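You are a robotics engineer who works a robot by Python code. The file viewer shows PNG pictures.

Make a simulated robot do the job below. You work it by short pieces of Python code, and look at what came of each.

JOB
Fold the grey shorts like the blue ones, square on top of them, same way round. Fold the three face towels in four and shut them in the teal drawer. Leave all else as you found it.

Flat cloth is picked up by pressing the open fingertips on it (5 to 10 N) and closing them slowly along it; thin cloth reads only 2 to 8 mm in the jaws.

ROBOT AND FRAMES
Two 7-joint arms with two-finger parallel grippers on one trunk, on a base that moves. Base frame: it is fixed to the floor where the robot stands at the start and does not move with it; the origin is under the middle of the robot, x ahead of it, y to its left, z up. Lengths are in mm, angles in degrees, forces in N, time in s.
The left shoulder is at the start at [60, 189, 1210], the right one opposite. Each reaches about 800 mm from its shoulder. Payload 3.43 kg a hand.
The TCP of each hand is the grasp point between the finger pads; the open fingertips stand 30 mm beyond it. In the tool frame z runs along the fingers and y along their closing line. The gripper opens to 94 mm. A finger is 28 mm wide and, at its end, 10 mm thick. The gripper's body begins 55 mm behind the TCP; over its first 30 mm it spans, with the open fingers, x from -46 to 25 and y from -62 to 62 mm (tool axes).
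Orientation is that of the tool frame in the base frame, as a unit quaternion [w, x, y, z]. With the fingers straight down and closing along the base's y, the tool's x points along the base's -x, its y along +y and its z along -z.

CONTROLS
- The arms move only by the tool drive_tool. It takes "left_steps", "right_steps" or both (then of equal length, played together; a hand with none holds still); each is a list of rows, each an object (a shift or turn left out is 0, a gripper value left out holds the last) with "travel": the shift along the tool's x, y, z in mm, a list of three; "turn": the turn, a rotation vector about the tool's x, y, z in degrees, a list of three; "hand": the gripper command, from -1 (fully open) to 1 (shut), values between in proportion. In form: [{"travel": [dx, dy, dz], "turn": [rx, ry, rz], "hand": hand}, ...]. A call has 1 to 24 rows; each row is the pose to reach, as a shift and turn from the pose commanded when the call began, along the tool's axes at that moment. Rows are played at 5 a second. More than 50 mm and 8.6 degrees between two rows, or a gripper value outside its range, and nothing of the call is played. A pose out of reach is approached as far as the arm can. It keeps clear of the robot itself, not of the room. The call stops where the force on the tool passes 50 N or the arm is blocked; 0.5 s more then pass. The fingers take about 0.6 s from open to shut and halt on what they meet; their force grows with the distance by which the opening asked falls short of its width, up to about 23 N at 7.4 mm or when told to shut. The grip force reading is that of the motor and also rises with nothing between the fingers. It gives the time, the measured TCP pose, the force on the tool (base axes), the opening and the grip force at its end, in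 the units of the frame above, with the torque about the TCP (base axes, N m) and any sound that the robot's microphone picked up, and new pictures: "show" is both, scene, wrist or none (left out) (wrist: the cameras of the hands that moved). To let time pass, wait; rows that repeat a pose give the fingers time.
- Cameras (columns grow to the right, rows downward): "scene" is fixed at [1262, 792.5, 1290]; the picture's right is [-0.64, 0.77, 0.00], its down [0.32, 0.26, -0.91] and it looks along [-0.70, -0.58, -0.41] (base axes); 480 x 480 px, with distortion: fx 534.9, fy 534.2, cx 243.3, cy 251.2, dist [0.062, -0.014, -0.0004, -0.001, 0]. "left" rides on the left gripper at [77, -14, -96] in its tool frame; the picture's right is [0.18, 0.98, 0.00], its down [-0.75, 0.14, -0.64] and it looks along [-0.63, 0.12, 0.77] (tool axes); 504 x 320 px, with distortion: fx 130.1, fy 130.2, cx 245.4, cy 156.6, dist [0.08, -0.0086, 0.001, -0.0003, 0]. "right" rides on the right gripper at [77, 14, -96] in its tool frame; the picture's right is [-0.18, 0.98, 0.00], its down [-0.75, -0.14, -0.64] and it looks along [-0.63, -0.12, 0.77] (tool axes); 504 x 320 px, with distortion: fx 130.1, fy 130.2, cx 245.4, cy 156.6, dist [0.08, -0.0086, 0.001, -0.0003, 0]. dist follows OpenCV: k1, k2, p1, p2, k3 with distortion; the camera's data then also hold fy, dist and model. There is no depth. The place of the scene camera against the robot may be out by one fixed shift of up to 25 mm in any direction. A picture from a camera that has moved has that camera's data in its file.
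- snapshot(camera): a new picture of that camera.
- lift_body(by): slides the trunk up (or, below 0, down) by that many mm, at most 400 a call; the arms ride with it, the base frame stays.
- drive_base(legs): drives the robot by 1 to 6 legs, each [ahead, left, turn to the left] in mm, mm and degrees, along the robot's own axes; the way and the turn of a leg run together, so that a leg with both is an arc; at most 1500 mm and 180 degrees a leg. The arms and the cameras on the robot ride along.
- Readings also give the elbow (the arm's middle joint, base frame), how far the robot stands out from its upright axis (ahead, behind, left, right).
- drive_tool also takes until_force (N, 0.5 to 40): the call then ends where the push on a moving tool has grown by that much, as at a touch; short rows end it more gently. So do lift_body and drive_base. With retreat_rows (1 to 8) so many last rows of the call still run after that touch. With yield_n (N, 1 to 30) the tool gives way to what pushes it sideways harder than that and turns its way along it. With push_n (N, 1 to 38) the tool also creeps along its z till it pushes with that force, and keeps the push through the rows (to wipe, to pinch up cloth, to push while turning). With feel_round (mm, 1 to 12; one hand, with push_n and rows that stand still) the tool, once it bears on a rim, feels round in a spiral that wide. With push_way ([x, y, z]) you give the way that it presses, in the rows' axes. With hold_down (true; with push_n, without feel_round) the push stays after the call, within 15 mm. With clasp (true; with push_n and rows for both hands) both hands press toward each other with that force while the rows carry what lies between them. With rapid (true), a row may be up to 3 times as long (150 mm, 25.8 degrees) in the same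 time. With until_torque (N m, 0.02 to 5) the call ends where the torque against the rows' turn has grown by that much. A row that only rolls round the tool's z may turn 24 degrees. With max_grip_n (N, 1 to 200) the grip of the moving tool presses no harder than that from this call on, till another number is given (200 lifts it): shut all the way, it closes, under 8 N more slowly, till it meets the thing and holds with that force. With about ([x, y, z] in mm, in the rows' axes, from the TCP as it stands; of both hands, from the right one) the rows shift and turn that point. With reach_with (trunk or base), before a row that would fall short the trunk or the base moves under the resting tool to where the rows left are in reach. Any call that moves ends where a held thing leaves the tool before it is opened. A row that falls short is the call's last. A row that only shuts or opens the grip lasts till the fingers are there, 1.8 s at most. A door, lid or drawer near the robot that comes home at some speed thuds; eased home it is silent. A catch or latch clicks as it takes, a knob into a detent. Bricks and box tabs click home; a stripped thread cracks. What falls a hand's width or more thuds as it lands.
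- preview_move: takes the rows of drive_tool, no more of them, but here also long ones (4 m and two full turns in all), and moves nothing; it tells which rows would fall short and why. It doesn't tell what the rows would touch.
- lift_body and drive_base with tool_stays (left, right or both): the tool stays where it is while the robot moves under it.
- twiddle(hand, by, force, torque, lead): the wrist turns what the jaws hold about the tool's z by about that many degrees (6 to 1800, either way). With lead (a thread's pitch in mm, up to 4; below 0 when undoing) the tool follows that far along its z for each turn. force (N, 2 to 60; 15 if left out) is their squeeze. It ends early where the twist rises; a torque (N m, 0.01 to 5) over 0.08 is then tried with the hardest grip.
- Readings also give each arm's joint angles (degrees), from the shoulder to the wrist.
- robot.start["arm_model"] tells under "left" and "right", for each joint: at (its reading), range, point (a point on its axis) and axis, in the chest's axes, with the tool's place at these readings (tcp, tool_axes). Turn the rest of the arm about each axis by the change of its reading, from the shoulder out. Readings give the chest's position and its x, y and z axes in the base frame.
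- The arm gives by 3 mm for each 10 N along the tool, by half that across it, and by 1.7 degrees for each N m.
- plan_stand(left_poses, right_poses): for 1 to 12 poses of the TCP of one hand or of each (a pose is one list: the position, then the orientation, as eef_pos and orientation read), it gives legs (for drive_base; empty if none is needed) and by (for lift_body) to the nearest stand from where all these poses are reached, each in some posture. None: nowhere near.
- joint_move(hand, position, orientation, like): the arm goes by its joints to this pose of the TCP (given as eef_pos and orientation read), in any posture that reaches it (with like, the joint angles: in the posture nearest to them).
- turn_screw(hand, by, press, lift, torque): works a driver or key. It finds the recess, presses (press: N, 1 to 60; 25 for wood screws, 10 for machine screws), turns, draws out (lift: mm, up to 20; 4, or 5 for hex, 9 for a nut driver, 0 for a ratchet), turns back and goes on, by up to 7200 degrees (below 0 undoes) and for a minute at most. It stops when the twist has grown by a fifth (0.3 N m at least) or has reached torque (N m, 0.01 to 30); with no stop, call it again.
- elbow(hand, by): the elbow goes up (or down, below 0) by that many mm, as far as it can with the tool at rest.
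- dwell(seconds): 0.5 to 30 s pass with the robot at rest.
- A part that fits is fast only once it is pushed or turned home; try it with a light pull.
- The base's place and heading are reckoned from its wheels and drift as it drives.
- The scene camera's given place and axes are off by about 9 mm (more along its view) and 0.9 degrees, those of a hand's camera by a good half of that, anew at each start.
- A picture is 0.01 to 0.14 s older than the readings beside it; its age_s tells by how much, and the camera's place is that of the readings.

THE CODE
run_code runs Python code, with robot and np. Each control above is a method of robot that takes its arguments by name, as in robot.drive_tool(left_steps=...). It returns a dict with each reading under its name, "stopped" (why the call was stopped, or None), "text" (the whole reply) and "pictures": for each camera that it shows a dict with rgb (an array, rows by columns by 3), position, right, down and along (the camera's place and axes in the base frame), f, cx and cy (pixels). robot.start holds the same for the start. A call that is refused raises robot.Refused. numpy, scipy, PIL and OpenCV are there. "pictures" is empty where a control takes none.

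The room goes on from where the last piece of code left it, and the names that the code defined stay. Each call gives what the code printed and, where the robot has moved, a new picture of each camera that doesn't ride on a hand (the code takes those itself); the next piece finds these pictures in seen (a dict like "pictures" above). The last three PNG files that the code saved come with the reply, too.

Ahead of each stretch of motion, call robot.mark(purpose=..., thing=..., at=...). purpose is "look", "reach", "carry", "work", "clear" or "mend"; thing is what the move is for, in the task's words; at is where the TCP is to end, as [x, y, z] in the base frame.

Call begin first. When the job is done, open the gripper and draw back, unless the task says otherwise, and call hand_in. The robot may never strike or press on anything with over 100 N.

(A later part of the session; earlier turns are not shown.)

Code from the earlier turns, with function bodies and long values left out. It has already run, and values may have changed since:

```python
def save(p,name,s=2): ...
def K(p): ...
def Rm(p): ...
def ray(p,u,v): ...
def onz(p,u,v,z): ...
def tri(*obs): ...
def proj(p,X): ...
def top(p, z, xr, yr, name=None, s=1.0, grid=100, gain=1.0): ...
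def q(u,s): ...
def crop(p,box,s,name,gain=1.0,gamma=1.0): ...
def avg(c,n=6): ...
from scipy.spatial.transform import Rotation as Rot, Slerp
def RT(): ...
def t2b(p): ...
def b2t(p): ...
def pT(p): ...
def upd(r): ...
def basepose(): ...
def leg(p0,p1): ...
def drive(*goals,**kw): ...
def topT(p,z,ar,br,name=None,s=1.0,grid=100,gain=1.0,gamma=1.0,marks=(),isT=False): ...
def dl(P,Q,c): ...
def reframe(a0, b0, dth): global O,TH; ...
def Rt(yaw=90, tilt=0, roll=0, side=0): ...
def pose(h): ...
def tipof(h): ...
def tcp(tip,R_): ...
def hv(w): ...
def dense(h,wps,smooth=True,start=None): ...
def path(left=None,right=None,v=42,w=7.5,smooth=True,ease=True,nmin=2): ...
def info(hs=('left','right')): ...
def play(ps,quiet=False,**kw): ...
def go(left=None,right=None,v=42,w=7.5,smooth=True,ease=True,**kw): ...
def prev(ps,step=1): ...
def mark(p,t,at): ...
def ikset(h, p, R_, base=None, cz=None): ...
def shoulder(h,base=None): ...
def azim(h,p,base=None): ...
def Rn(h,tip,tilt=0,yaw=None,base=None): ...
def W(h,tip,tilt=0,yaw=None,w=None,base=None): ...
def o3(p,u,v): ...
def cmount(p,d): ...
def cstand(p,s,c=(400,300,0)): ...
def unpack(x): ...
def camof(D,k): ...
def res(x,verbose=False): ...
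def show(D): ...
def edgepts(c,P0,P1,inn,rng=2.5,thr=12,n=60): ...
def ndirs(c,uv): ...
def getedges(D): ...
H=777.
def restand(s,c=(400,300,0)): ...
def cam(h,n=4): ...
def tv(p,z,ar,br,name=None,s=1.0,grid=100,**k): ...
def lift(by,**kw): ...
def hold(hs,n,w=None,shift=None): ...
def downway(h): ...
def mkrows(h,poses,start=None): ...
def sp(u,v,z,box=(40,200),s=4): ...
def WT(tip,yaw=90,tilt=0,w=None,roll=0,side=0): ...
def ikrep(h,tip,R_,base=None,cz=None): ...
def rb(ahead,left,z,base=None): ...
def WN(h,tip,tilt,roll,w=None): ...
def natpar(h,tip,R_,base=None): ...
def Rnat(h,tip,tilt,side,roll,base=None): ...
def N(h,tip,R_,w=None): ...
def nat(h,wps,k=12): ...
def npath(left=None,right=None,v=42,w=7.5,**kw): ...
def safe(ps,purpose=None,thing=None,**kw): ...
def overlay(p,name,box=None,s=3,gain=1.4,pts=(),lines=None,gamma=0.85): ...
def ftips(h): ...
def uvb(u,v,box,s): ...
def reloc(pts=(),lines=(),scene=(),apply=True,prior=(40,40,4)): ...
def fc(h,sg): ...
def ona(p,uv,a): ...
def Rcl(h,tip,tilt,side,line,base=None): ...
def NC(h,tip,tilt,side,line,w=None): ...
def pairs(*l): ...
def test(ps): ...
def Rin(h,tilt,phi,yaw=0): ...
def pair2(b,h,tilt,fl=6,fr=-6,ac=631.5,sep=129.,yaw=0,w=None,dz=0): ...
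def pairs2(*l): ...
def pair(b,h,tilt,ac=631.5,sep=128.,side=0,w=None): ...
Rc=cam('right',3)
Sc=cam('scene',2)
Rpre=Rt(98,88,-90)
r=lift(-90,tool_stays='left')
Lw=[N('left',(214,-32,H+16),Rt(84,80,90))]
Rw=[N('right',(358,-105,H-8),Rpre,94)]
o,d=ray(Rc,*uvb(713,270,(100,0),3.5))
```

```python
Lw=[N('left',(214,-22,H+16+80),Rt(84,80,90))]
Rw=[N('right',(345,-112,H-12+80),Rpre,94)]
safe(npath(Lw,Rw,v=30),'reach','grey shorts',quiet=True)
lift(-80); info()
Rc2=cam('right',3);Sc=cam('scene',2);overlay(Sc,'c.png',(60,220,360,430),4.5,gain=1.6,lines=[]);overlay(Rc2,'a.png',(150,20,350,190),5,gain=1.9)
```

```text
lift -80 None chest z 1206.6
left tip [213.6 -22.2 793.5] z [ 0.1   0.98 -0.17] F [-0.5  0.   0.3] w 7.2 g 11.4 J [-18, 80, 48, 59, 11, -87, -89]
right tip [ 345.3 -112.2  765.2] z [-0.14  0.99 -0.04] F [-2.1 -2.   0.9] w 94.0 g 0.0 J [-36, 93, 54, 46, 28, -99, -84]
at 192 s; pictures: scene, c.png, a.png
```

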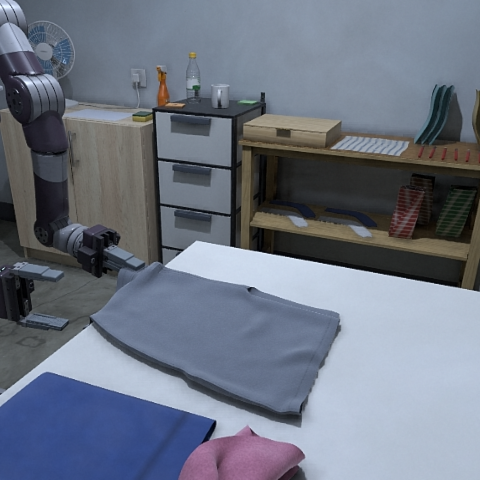

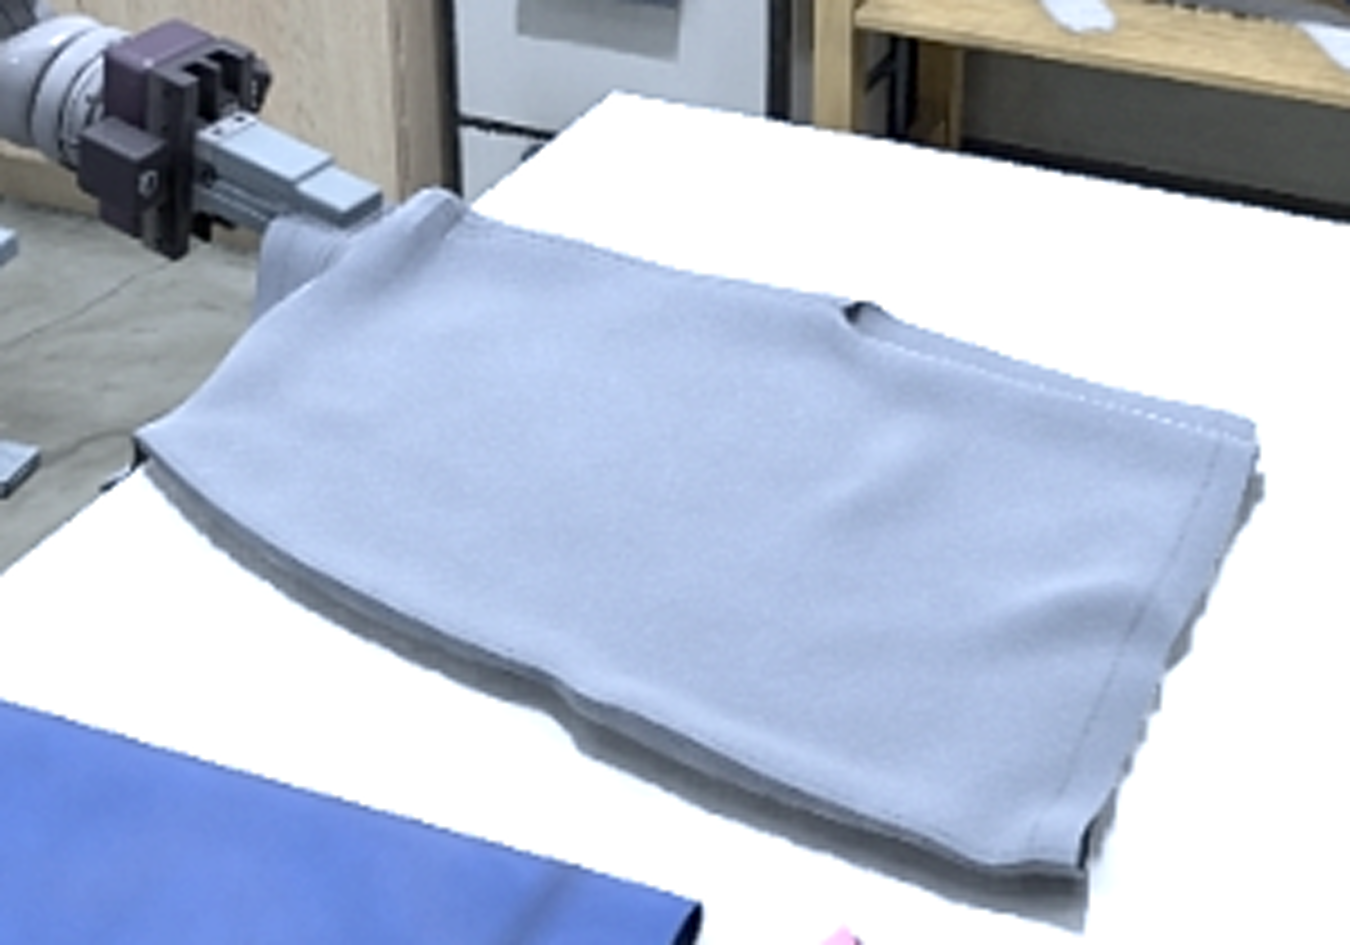

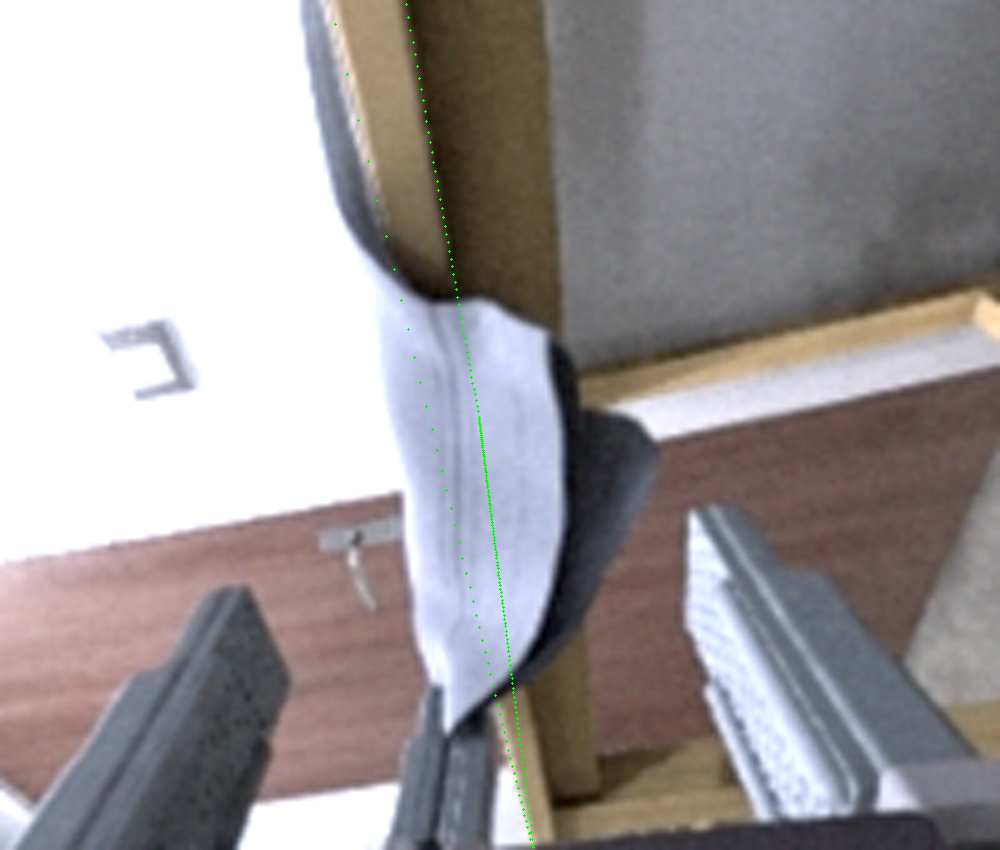

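```python
def onb(p,uv,b):
    o,d=ray(p,*uv); return (o+d*(b-o[1])/d[1]).round(0)
for nm,uv in(('lower',(657,455)),('lower side',(620,412)),('upper',(548,335)),('edge',(395,270))):
    print(nm,[onb(Rc2,uvb(*uv,(150,20),5),b).tolist() for b in(-10,-30,-50)])
print('upper',tri((Rc2,*uvb(548,335,(150,20),5)),(Sc,*uvb(103,488,(60,220),4.5))))
Lc=cam('left',3);overlay(Lc,'a.png',(150,20,350,190),5,gain=2.2)
```

```text
lower [[311.0, -10.0, 700.0], [322.0, -30.0, 705.0], [334.0, -50.0, 710.0]]
lower side [[329.0, -10.0, 712.0], [339.0, -30.0, 716.0], [349.0, -50.0, 720.0]]
upper [[358.0, -10.0, 734.0], [365.0, -30.0, 736.0], [373.0, -50.0, 738.0]]
edge [[383.0, -10.0, 776.0], [388.0, -30.0, 774.0], [393.0, -50.0, 772.0]]
upper (array([371.8, -46.5, 737.3]), [0.5, 0.5])
at 193 s; pictures: a.png
```

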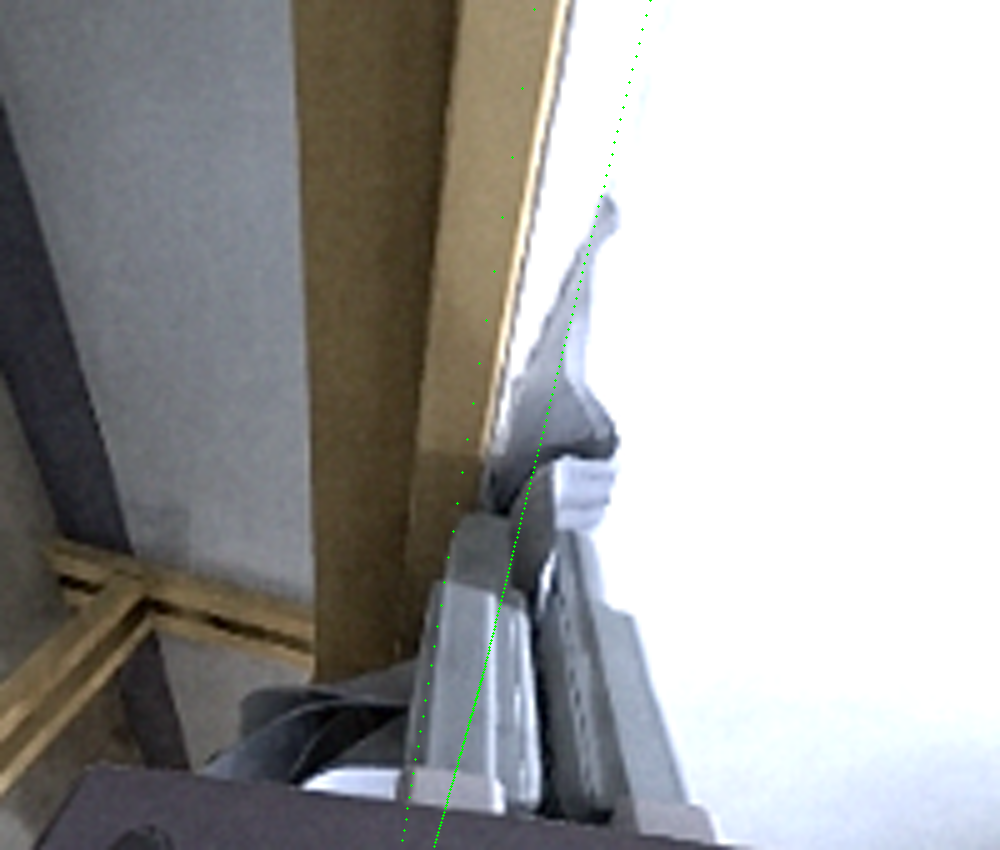

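```python
Rq=Rt(98,90,-90)
safe(npath(None,[N('right',(342,-88,744),Rq,94),N('right',(340,-10,742),Rq,94)],v=26),'reach','grey shorts',quiet=True)
Rc2=cam('right',3);overlay(Rc2,'b.png',(150,20,350,190),4,gain=1.9)
pL,RL=pose('left')
ps={'right':[],'left':[]}
for b_,z_,w_ in((-11,750,90),(-15,760,84),(-21,769,70),(-28,777,50),(-33,783,26),(-36,787,0),(-36,787,0),(-36,787,0)):
    ps['right'].append((tcp((340,b_,z_),Rq),Rq,hv(w_))); ps['left'].append((pL+[0,(b_+10)*0.55,0],RL,None))
safe(ps,'work','grey shorts')
Rc2=cam('right',3);Sc=cam('scene',2);overlay(Sc,'c.png',(40,220,360,430),4.2,gain=1.6,lines=[]);overlay(Rc2,'a.png',(150,20,350,190),5,gain=1.9)
```

```text
rows 8 t 196.7 stopped None ["left joints allow a turn about the tool's z of: [80.0, -260.0]", "right joints allow a turn about the tool's z of: [260.0, -80.0]"] chest z 1206.4
right tip [339.1 -35.9 786.8] z [-0.14  0.99 -0.  ] F [-2.1 -0.3  0.3] w 10.3 g 22.4 J [-27, 91, 48, 44, 19, -93, -89]
left tip [213.8 -36.3 793.2] z [ 0.1   0.98 -0.18] F [-0.9  0.2  0.3] w 7.2 g 11.6 J [-18, 80, 50, 60, 12, -90, -88]
at 197 s; pictures: scene, b.png, c.png, a.png
```

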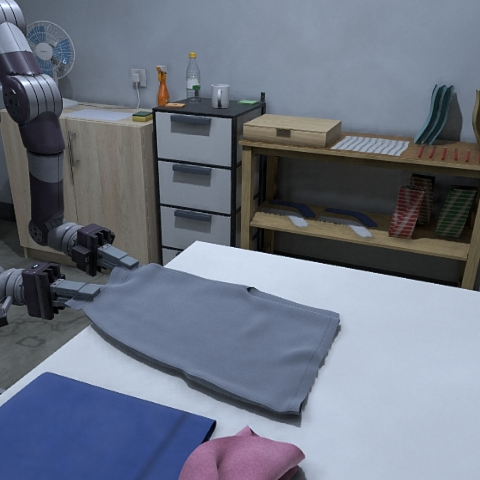

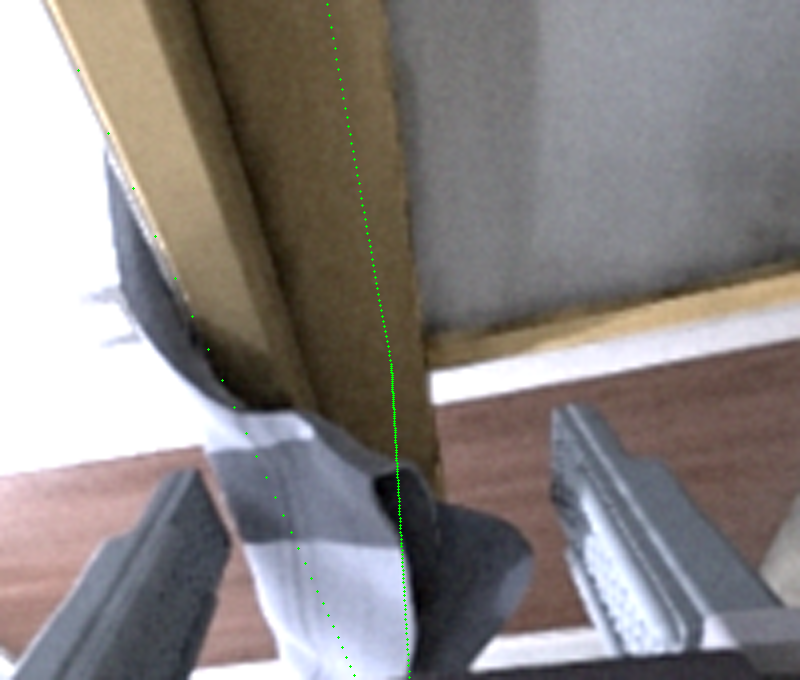

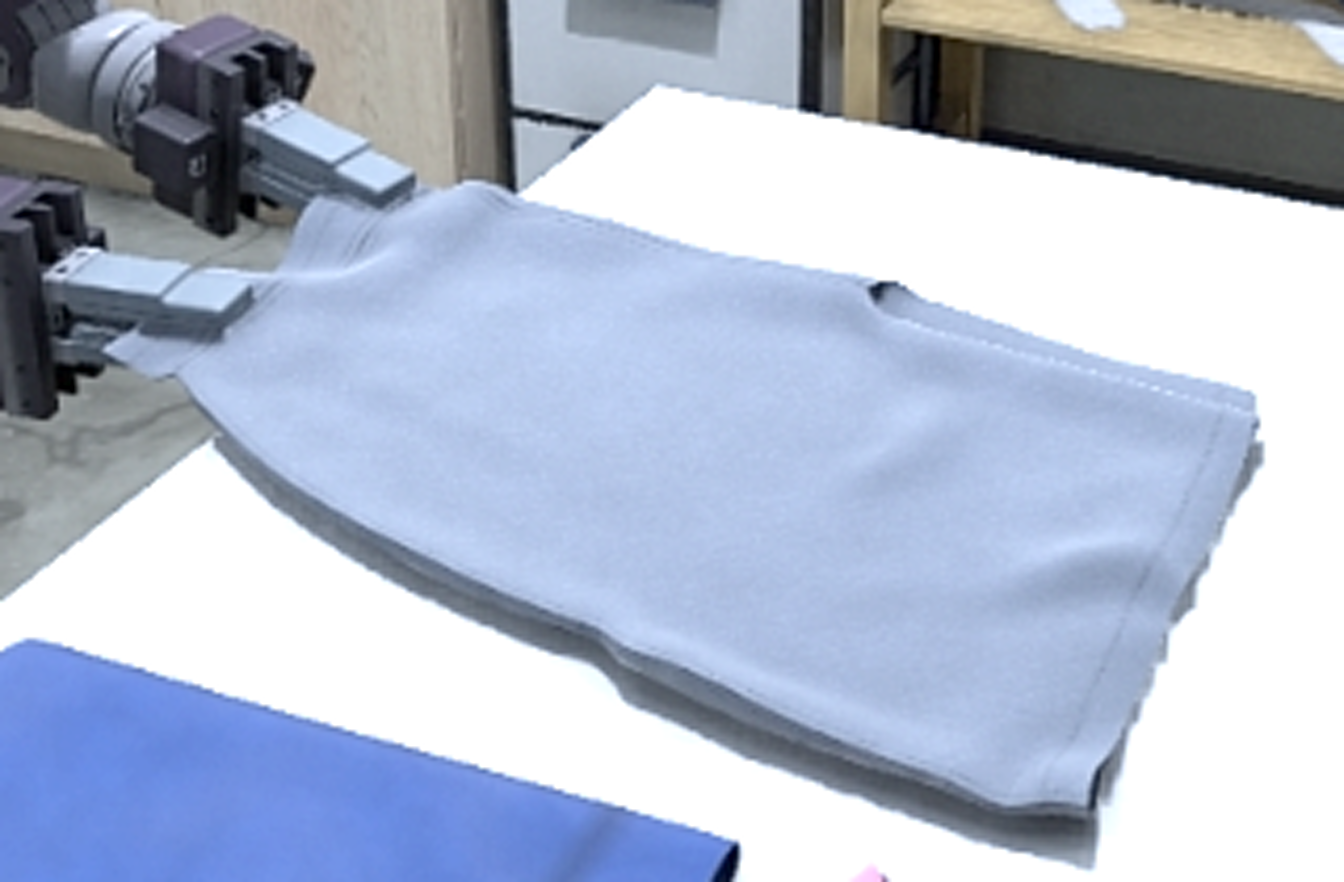

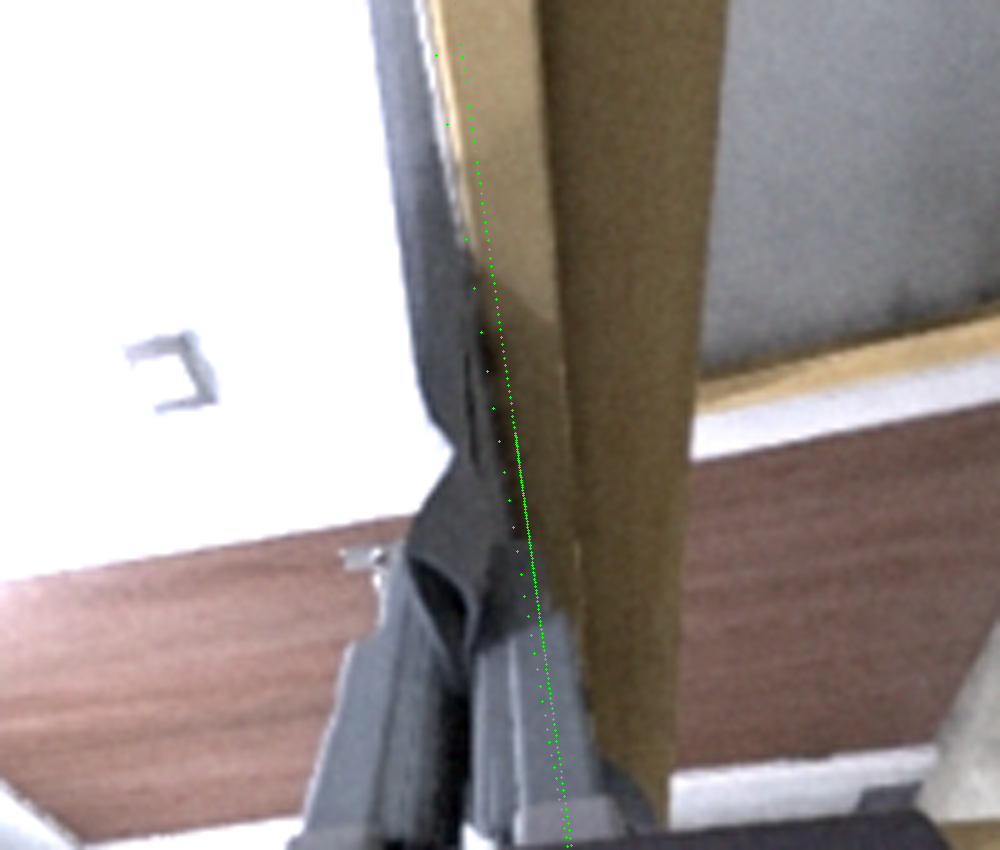

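```python
mark('work','grey shorts',(345,-125,H+190))
lift(95)
ZB=H
Lw,Rw=pairs((-70,135,58,280,132,3),(-100,152,38,281,135,0),(-122,162,12,281,136,0))
safe(npath(Lw,Rw,v=26,w=6),'work','grey shorts')
Rc=cam('right',3);Lc=cam('left',3);Sc=cam('scene',2)
overlay(Sc,'c.png',(0,130,320,400),3.5,gain=1.6,lines=[]);overlay(Rc,'a.png',(80,0,380,190),3.5,gain=1.5);overlay(Lc,'b.png',(130,0,430,190),3.5,gain=1.5)
```

```text
lift 95 None chest z 1294.4
rows 15 t 202.1 stopped None ["left joints allow a turn about the tool's z of: [260.0, -360.0]", "right joints allow a turn about the tool's z of: [360.0, -260.0]"] chest z 1300.5
left tip [ 213.3 -122.5  944.5] z [ 0.06  0.2  -0.98] F [ 0.1  0.3 -0.3] w 7.3 g 11.3 J [-15, 36, 39, 94, 1, -2, -76]
right tip [ 348.5 -122.6  939. ] z [-0.08  0.2  -0.98] F [-0.7  0.3 -1.1] w 9.5 g 20.7 J [-20, 38, 39, 91, 0, -1, -70]
at 202 s; pictures: scene, c.png, a.png, b.png
```

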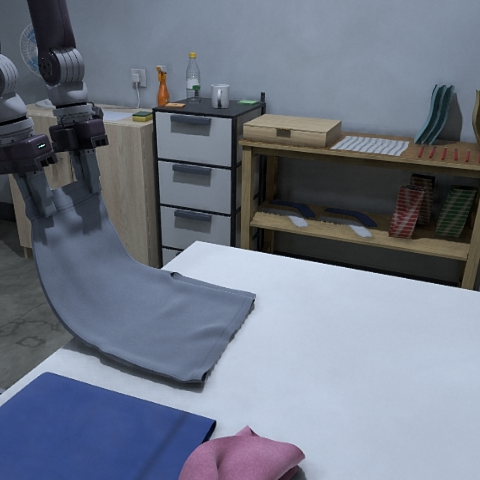

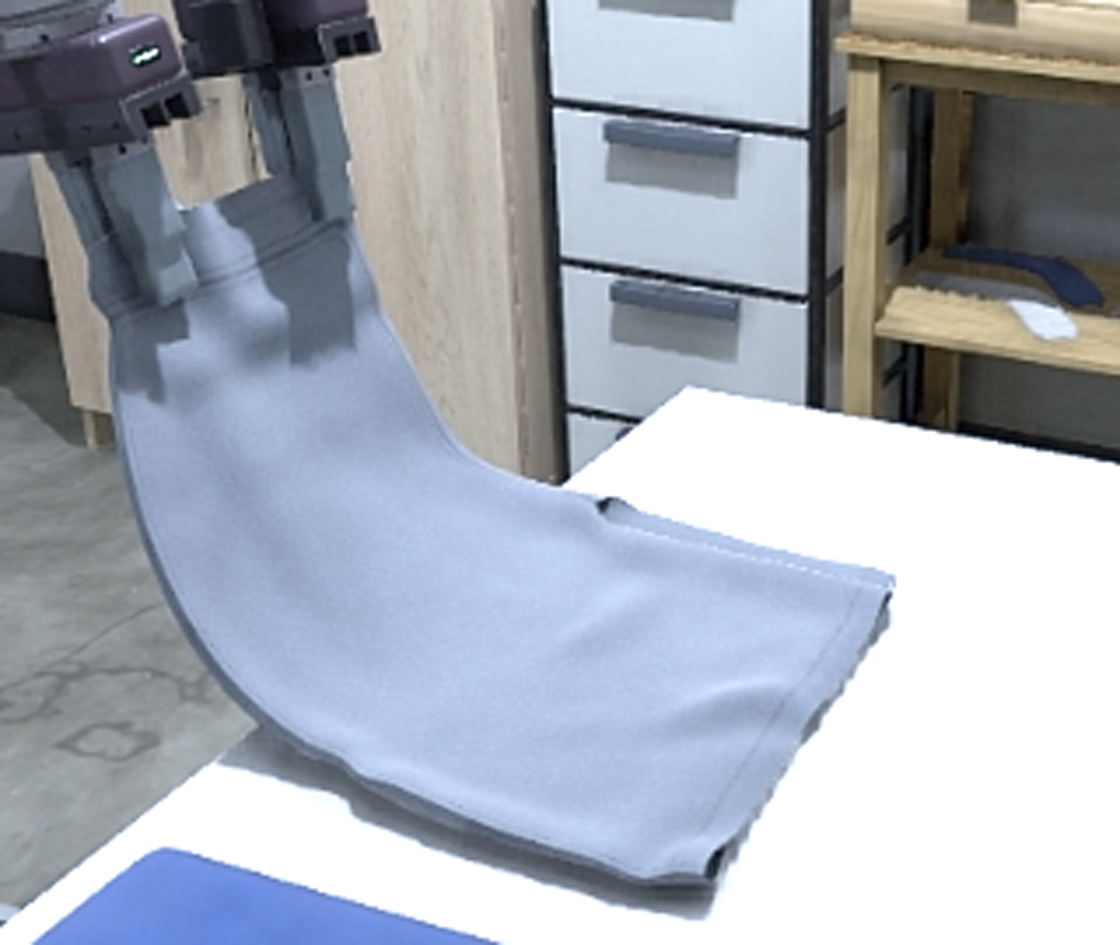

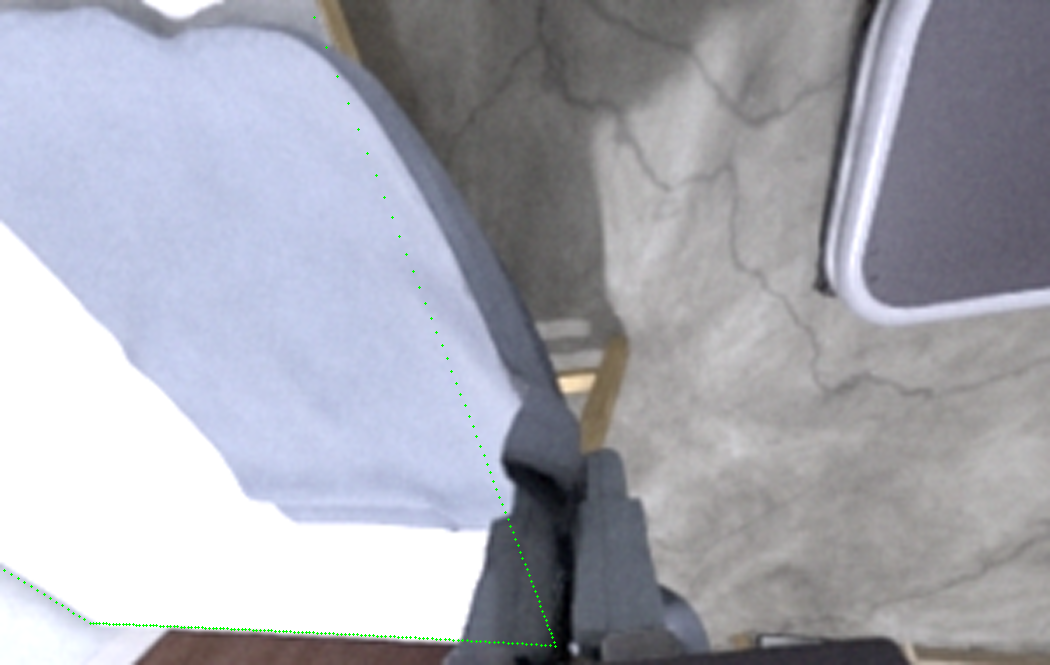

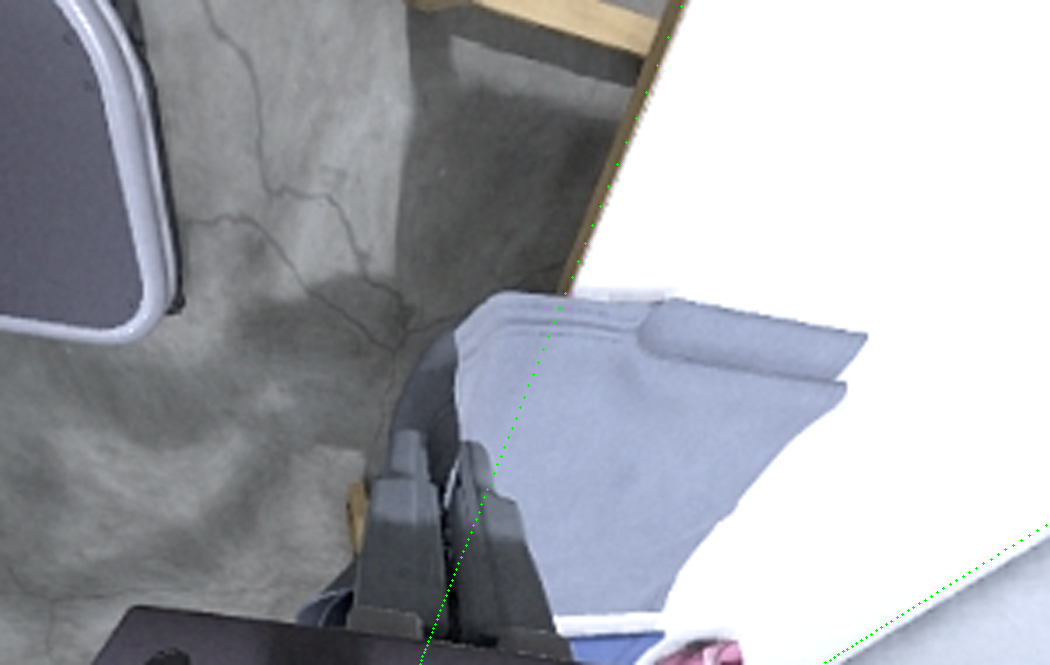

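```python
for u,v,z in((895,580,5),(890,592,10),(850,680,8),(790,770,8),(716,882,14)): print(onz(Sc,*uvb(u,v,(0,130),3.5),H+z).round(0))
print(onz(Lc,*uvb(868,335,(130,0),3.5),H+5).round(0),onz(Lc,*uvb(848,384,(130,0),3.5),H+10).round(0),'crotch',onz(Lc,*uvb(640,338,(130,0),3.5),H+15).round(0))
```

```text
[205. 228. 782.]
[227. 233. 787.]
[314. 246. 785.]
[395. 249. 785.]
[487. 257. 791.]
[194. 233. 782.] [226. 246. 787.] crotch [209.  53. 792.]
at 202 s; pictures: none, as the robot has not moved
```

```python
bp=basepose(); mark('work','grey shorts',(340,170,H+190))
r=drive((bp[0]-8,bp[1]+292,90.5)); info()
Rc=cam('right',3);Lc=cam('left',3);Sc=cam('scene',2)
overlay(Sc,'c.png',(20,130,340,400),3.5,gain=1.6,lines=[]);overlay(Rc,'a.png',(80,0,380,190),3.5,gain=1.5);overlay(Lc,'b.png',(130,0,430,190),3.5,gain=1.5)
```

```text
legs [[292.    6.3   0.3]] stopped None base [ 292.1 -266.9   91.1]
left tip [198.9 169.7 943.9] z [ 0.05  0.2  -0.98] F [ 0.2  0.6 -0.3] w 7.3 g 10.9 J [-15, 36, 39, 95, 1, -2, -76]
right tip [335.9 170.7 938.4] z [-0.08  0.2  -0.98] F [-1.  -0.  -0.9] w 9.5 g 20.7 J [-20, 38, 39, 92, 0, -1, -70]
at 205 s; pictures: scene, c.png, a.png, b.png
```

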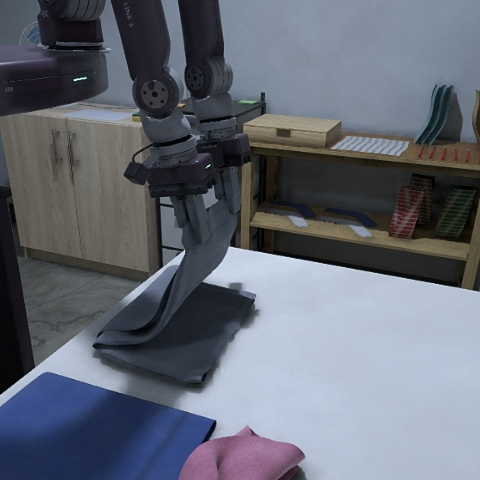

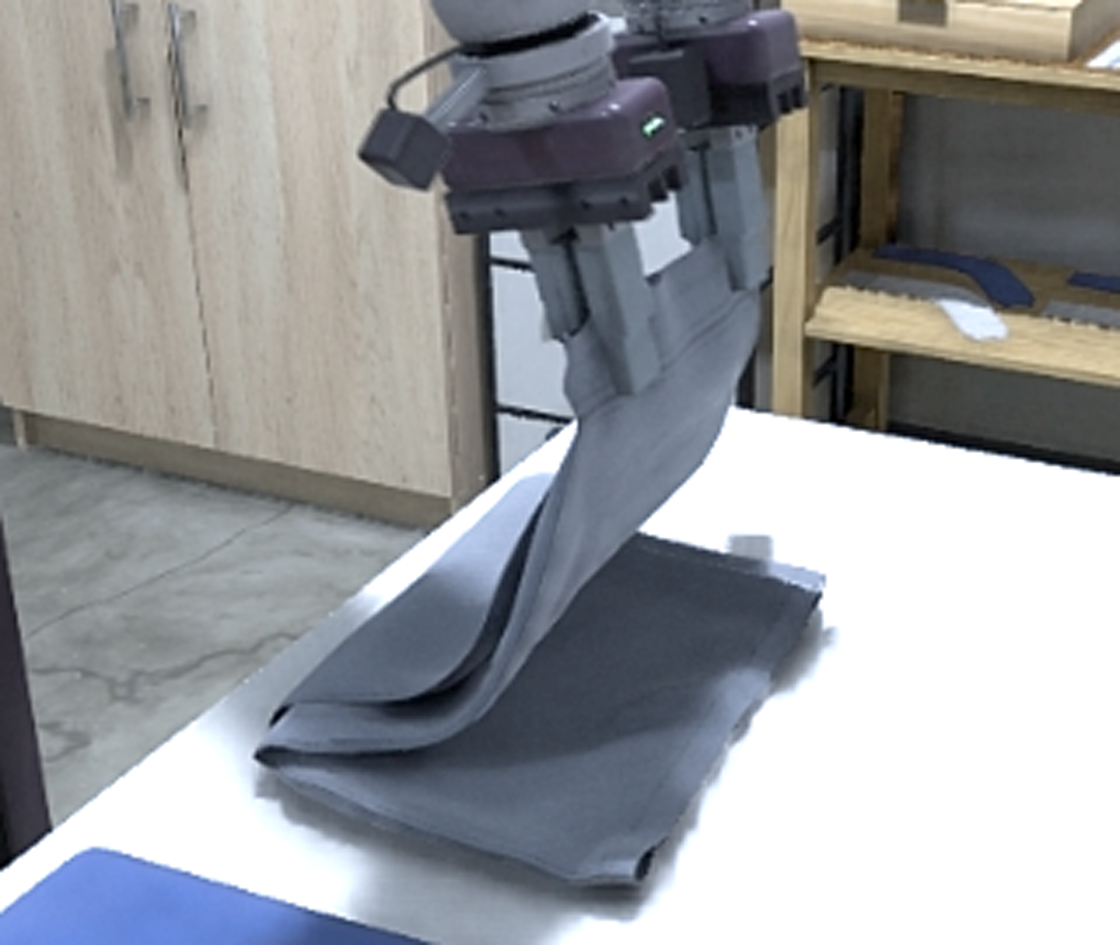

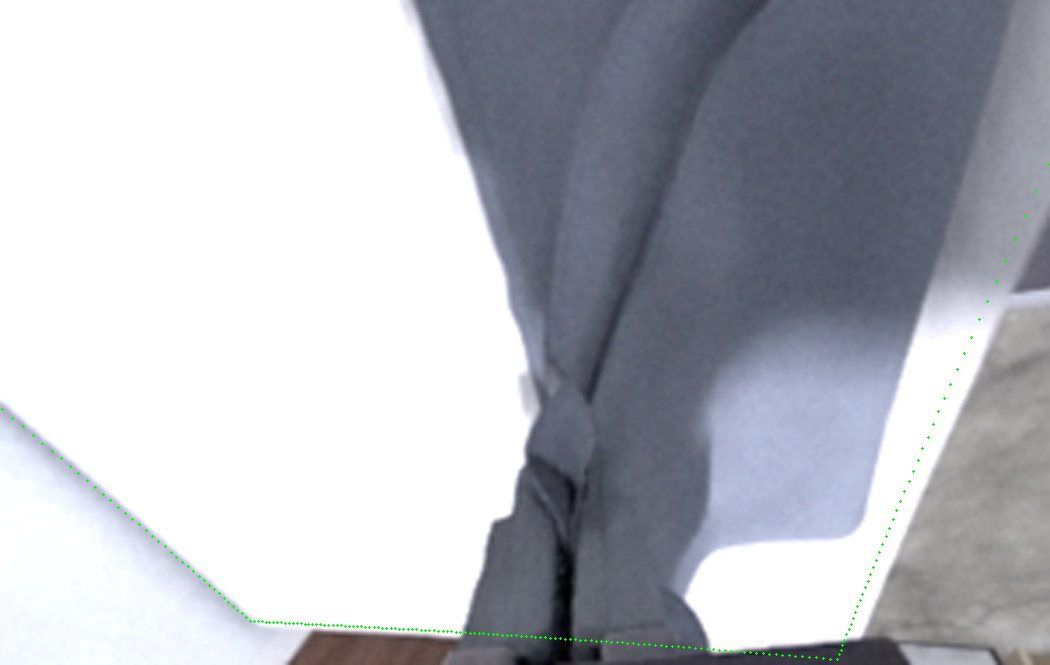

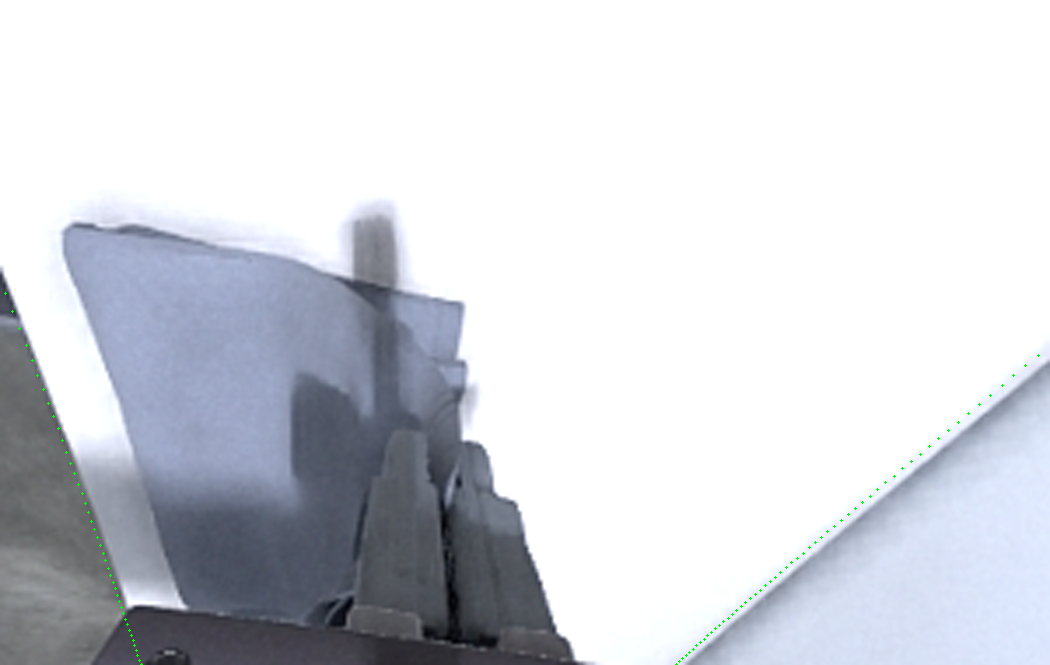

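```python
for nm,u,v,z in(('fold R',256,752,22),('fold R outer leg',272,718,28),('fold L',515,480,22),('hem in',826,580,5),('hem out',645,882,14)): print(nm,onz(Sc,*uvb(u,v,(20,130),3.5),H+z).round(0))
for nm,u,v,z in(('fold L',66,235,18),('fold mid',125,410,15),('fold R',187,605,15),('hem in',465,302,5),('hem in2',468,362,10)): print(nm,onz(Lc,*uvb(u,v,(130,0),3.5),H+z).round(0))
for nm,u,v,z in(('fold L',862,530,18),('fold mid',935,270,15),('fold R',1012,5,15),('hem',415,5,10),('hem',505,290,8)): print(nm,onz(Rc,*uvb(u,v,(80,0),3.5),H+z).round(0))
```

```text
fold R [482.  64. 799.]
fold R outer leg [464.  60. 805.]
fold L [195.  31. 799.]
hem in [205. 228. 782.]
hem out [487. 257. 791.]
fold L [192.  38. 795.]
fold mid [274.  42. 792.]
fold R [451.  53. 792.]
hem in [191. 228. 782.]
hem in2 [222. 239. 787.]
fold L [184.  23. 795.]
fold mid [337.  31. 792.]
fold R [411.  37. 792.]
hem [451. 241. 787.]
hem [354. 235. 785.]
at 205 s; pictures: none, as the robot has not moved
```

```python
def pair3(b,h,tilt,ac,yaw=0,sep=137.,w=None,side=0):
    u=Rot.from_euler('z',yaw,degrees=True).apply([1,0,0]); c=np.array([ac,b,ZB+h])
    return NC('left',c-u*sep/2+[0,0,5],tilt,side,-u,w),NC('right',c+u*sep/2,tilt,-side,-u,w)
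def pairs3(*l):
    x=[pair3(*a) for a in l]; return [a[0] for a in x],[a[1] for a in x]
Lw,Rw=pairs3((214,115,3,264,3),(242,68,-4,262,5),(252,44,-7,261,5.5))
safe(npath(Lw,Rw,v=22,w=5),'work','grey shorts')
Sc=cam('scene',2);overlay(Sc,'b.png',(60,170,340,400),3.5,gain=1.6,lines=[])
Lw,Rw=pairs3((252,44,-7,261,5.5,137,44),(285,46,-2,258,5.5,137,44),(300,75,4,257,5,137,44),(270,130,10,262,0,150,60))
ps=npath(Lw[1:],Rw[1:],v=26,w=5)
for h in ps:
    p,R_=pose(h); ps[h]=[(p,R_,hv(44))]*2+[(a,b,min(g,hv(44))) for a,b,g in ps[h]]
safe(ps,'clear','grey shorts')
Rc=cam('right',3);Lc=cam('left',3);Sc=cam('scene',2)
overlay(Sc,'c.png',(60,170,340,400),4.5,gain=1.6,lines=[]);tv(Sc,H+18,(100,600),(-50,400),'a.png',1.8,50,gain=1.5)
```

```text
rows 8 t 207.3 stopped None ["left joints allow a turn about the tool's z of: [100.0, -240.0]", "right joints allow a turn about the tool's z of: [250.0, -90.0]"] chest z 1300.2
left tip [193.  243.8 826.3] z [-0.03 -0.12 -0.99] F [ 0.2  0.4 -0.1] w 7.3 g 11.6 J [-12, 85, 8, 55, 0, 39, -73]
right tip [329.  257.  821.6] z [ 0.04 -0.11 -0.99] F [-0.1  0.1 -0.1] w 9.4 g 20.2 J [-17, 94, -1, 48, 0, 46, -77]
rows 9 t 210.3 stopped None ["left joints allow a turn about the tool's z of: [90.0, -250.0]", "right joints allow a turn about the tool's z of: [240.0, -100.0]"] chest z 1300.2
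left tip [186.9 269.5 912. ] z [ 0.03  0.18 -0.98] F [-0.3  0.5  0.1] w 59.6 g 0.0 J [-11, 60, 18, 78, 0, 14, -80]
right tip [337.  270.1 907.1] z [-0.05  0.17 -0.98] F [-0.7  0.   0.4] w 59.5 g 0.1 J [-16, 65, 12, 78, 0, 15, -73]
at 210 s; pictures: scene, b.png, c.png, a.png
```

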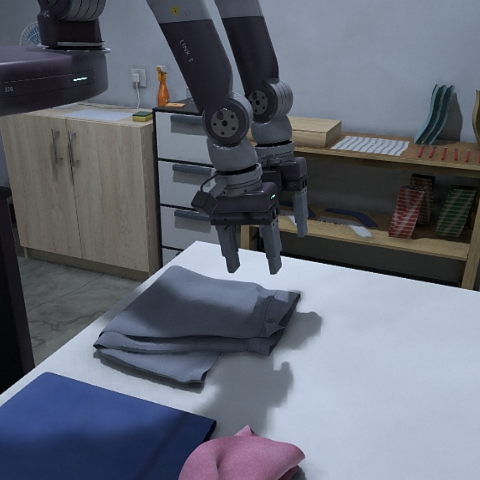

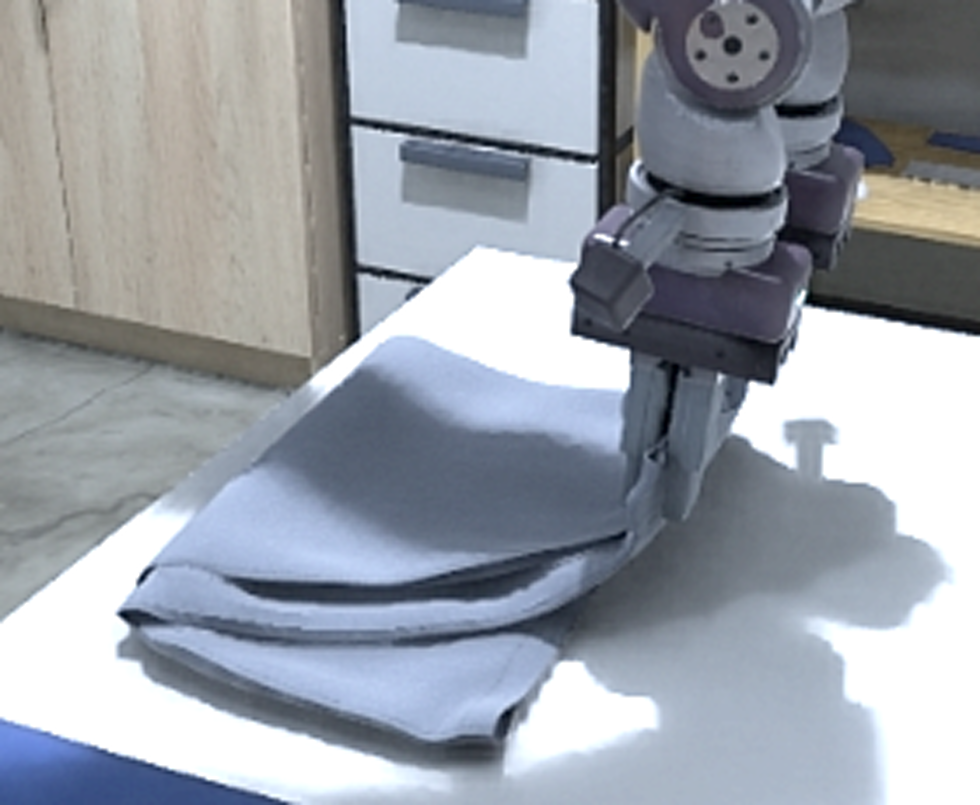

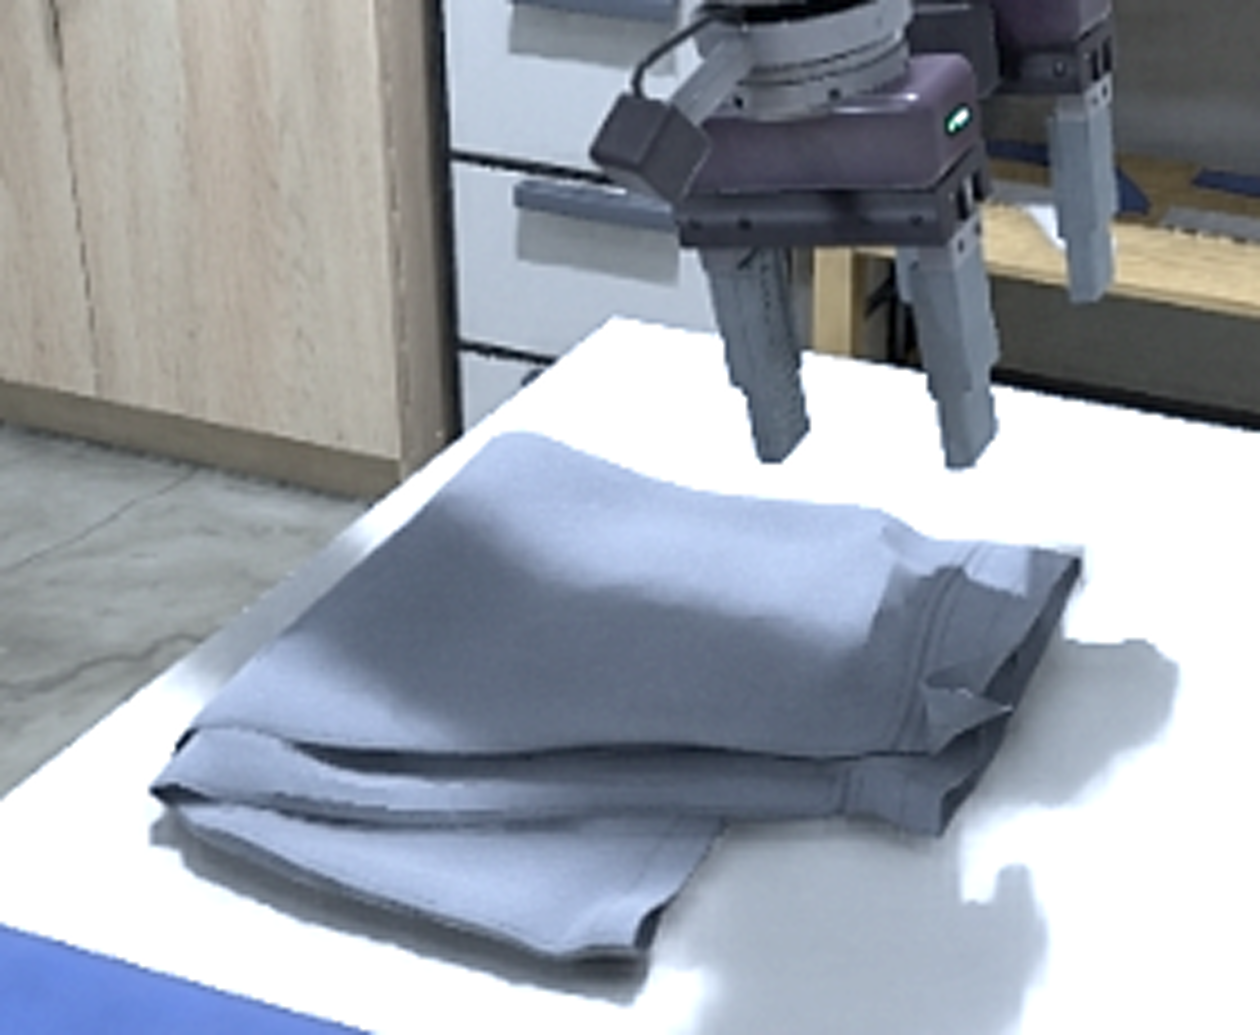

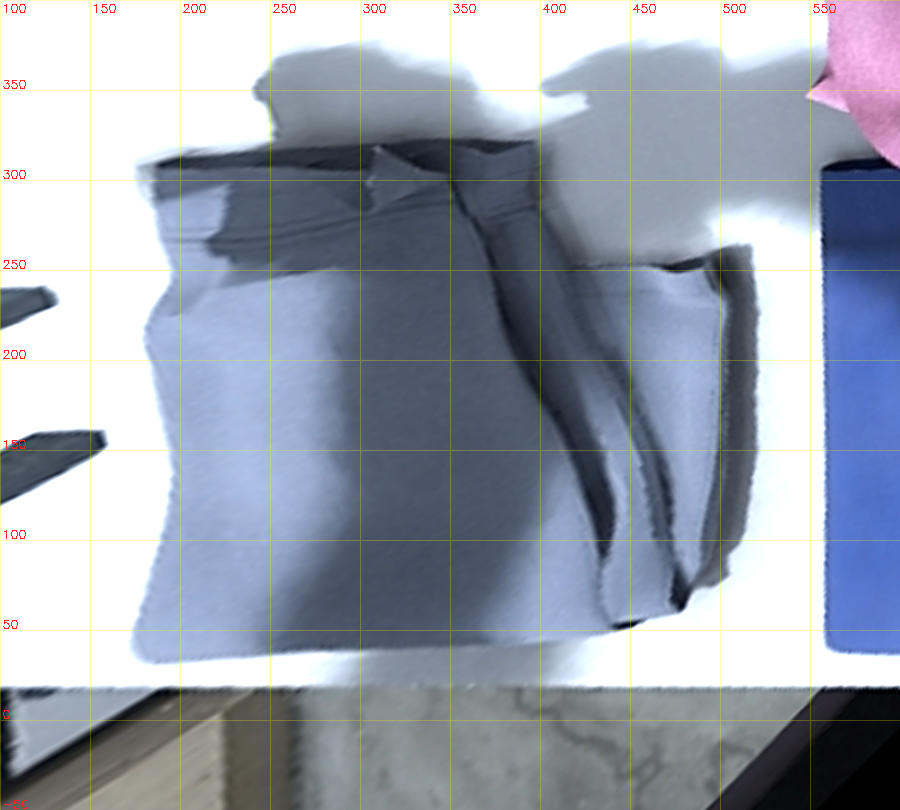

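```python
Rc=cam('right',6);Lc=cam('left',6)
overlay(Rc,'a.png',(180,0,480,190),4.5,gain=1.8,lines=[]);overlay(Lc,'b.png',(30,0,330,190),4.5,gain=1.8,lines=[])
overlay(Sc,'c.png',(220,270,320,370),10,gain=2.2,lines=[])
```

```text
at 210 s; pictures: a.png, b.png, c.png
```

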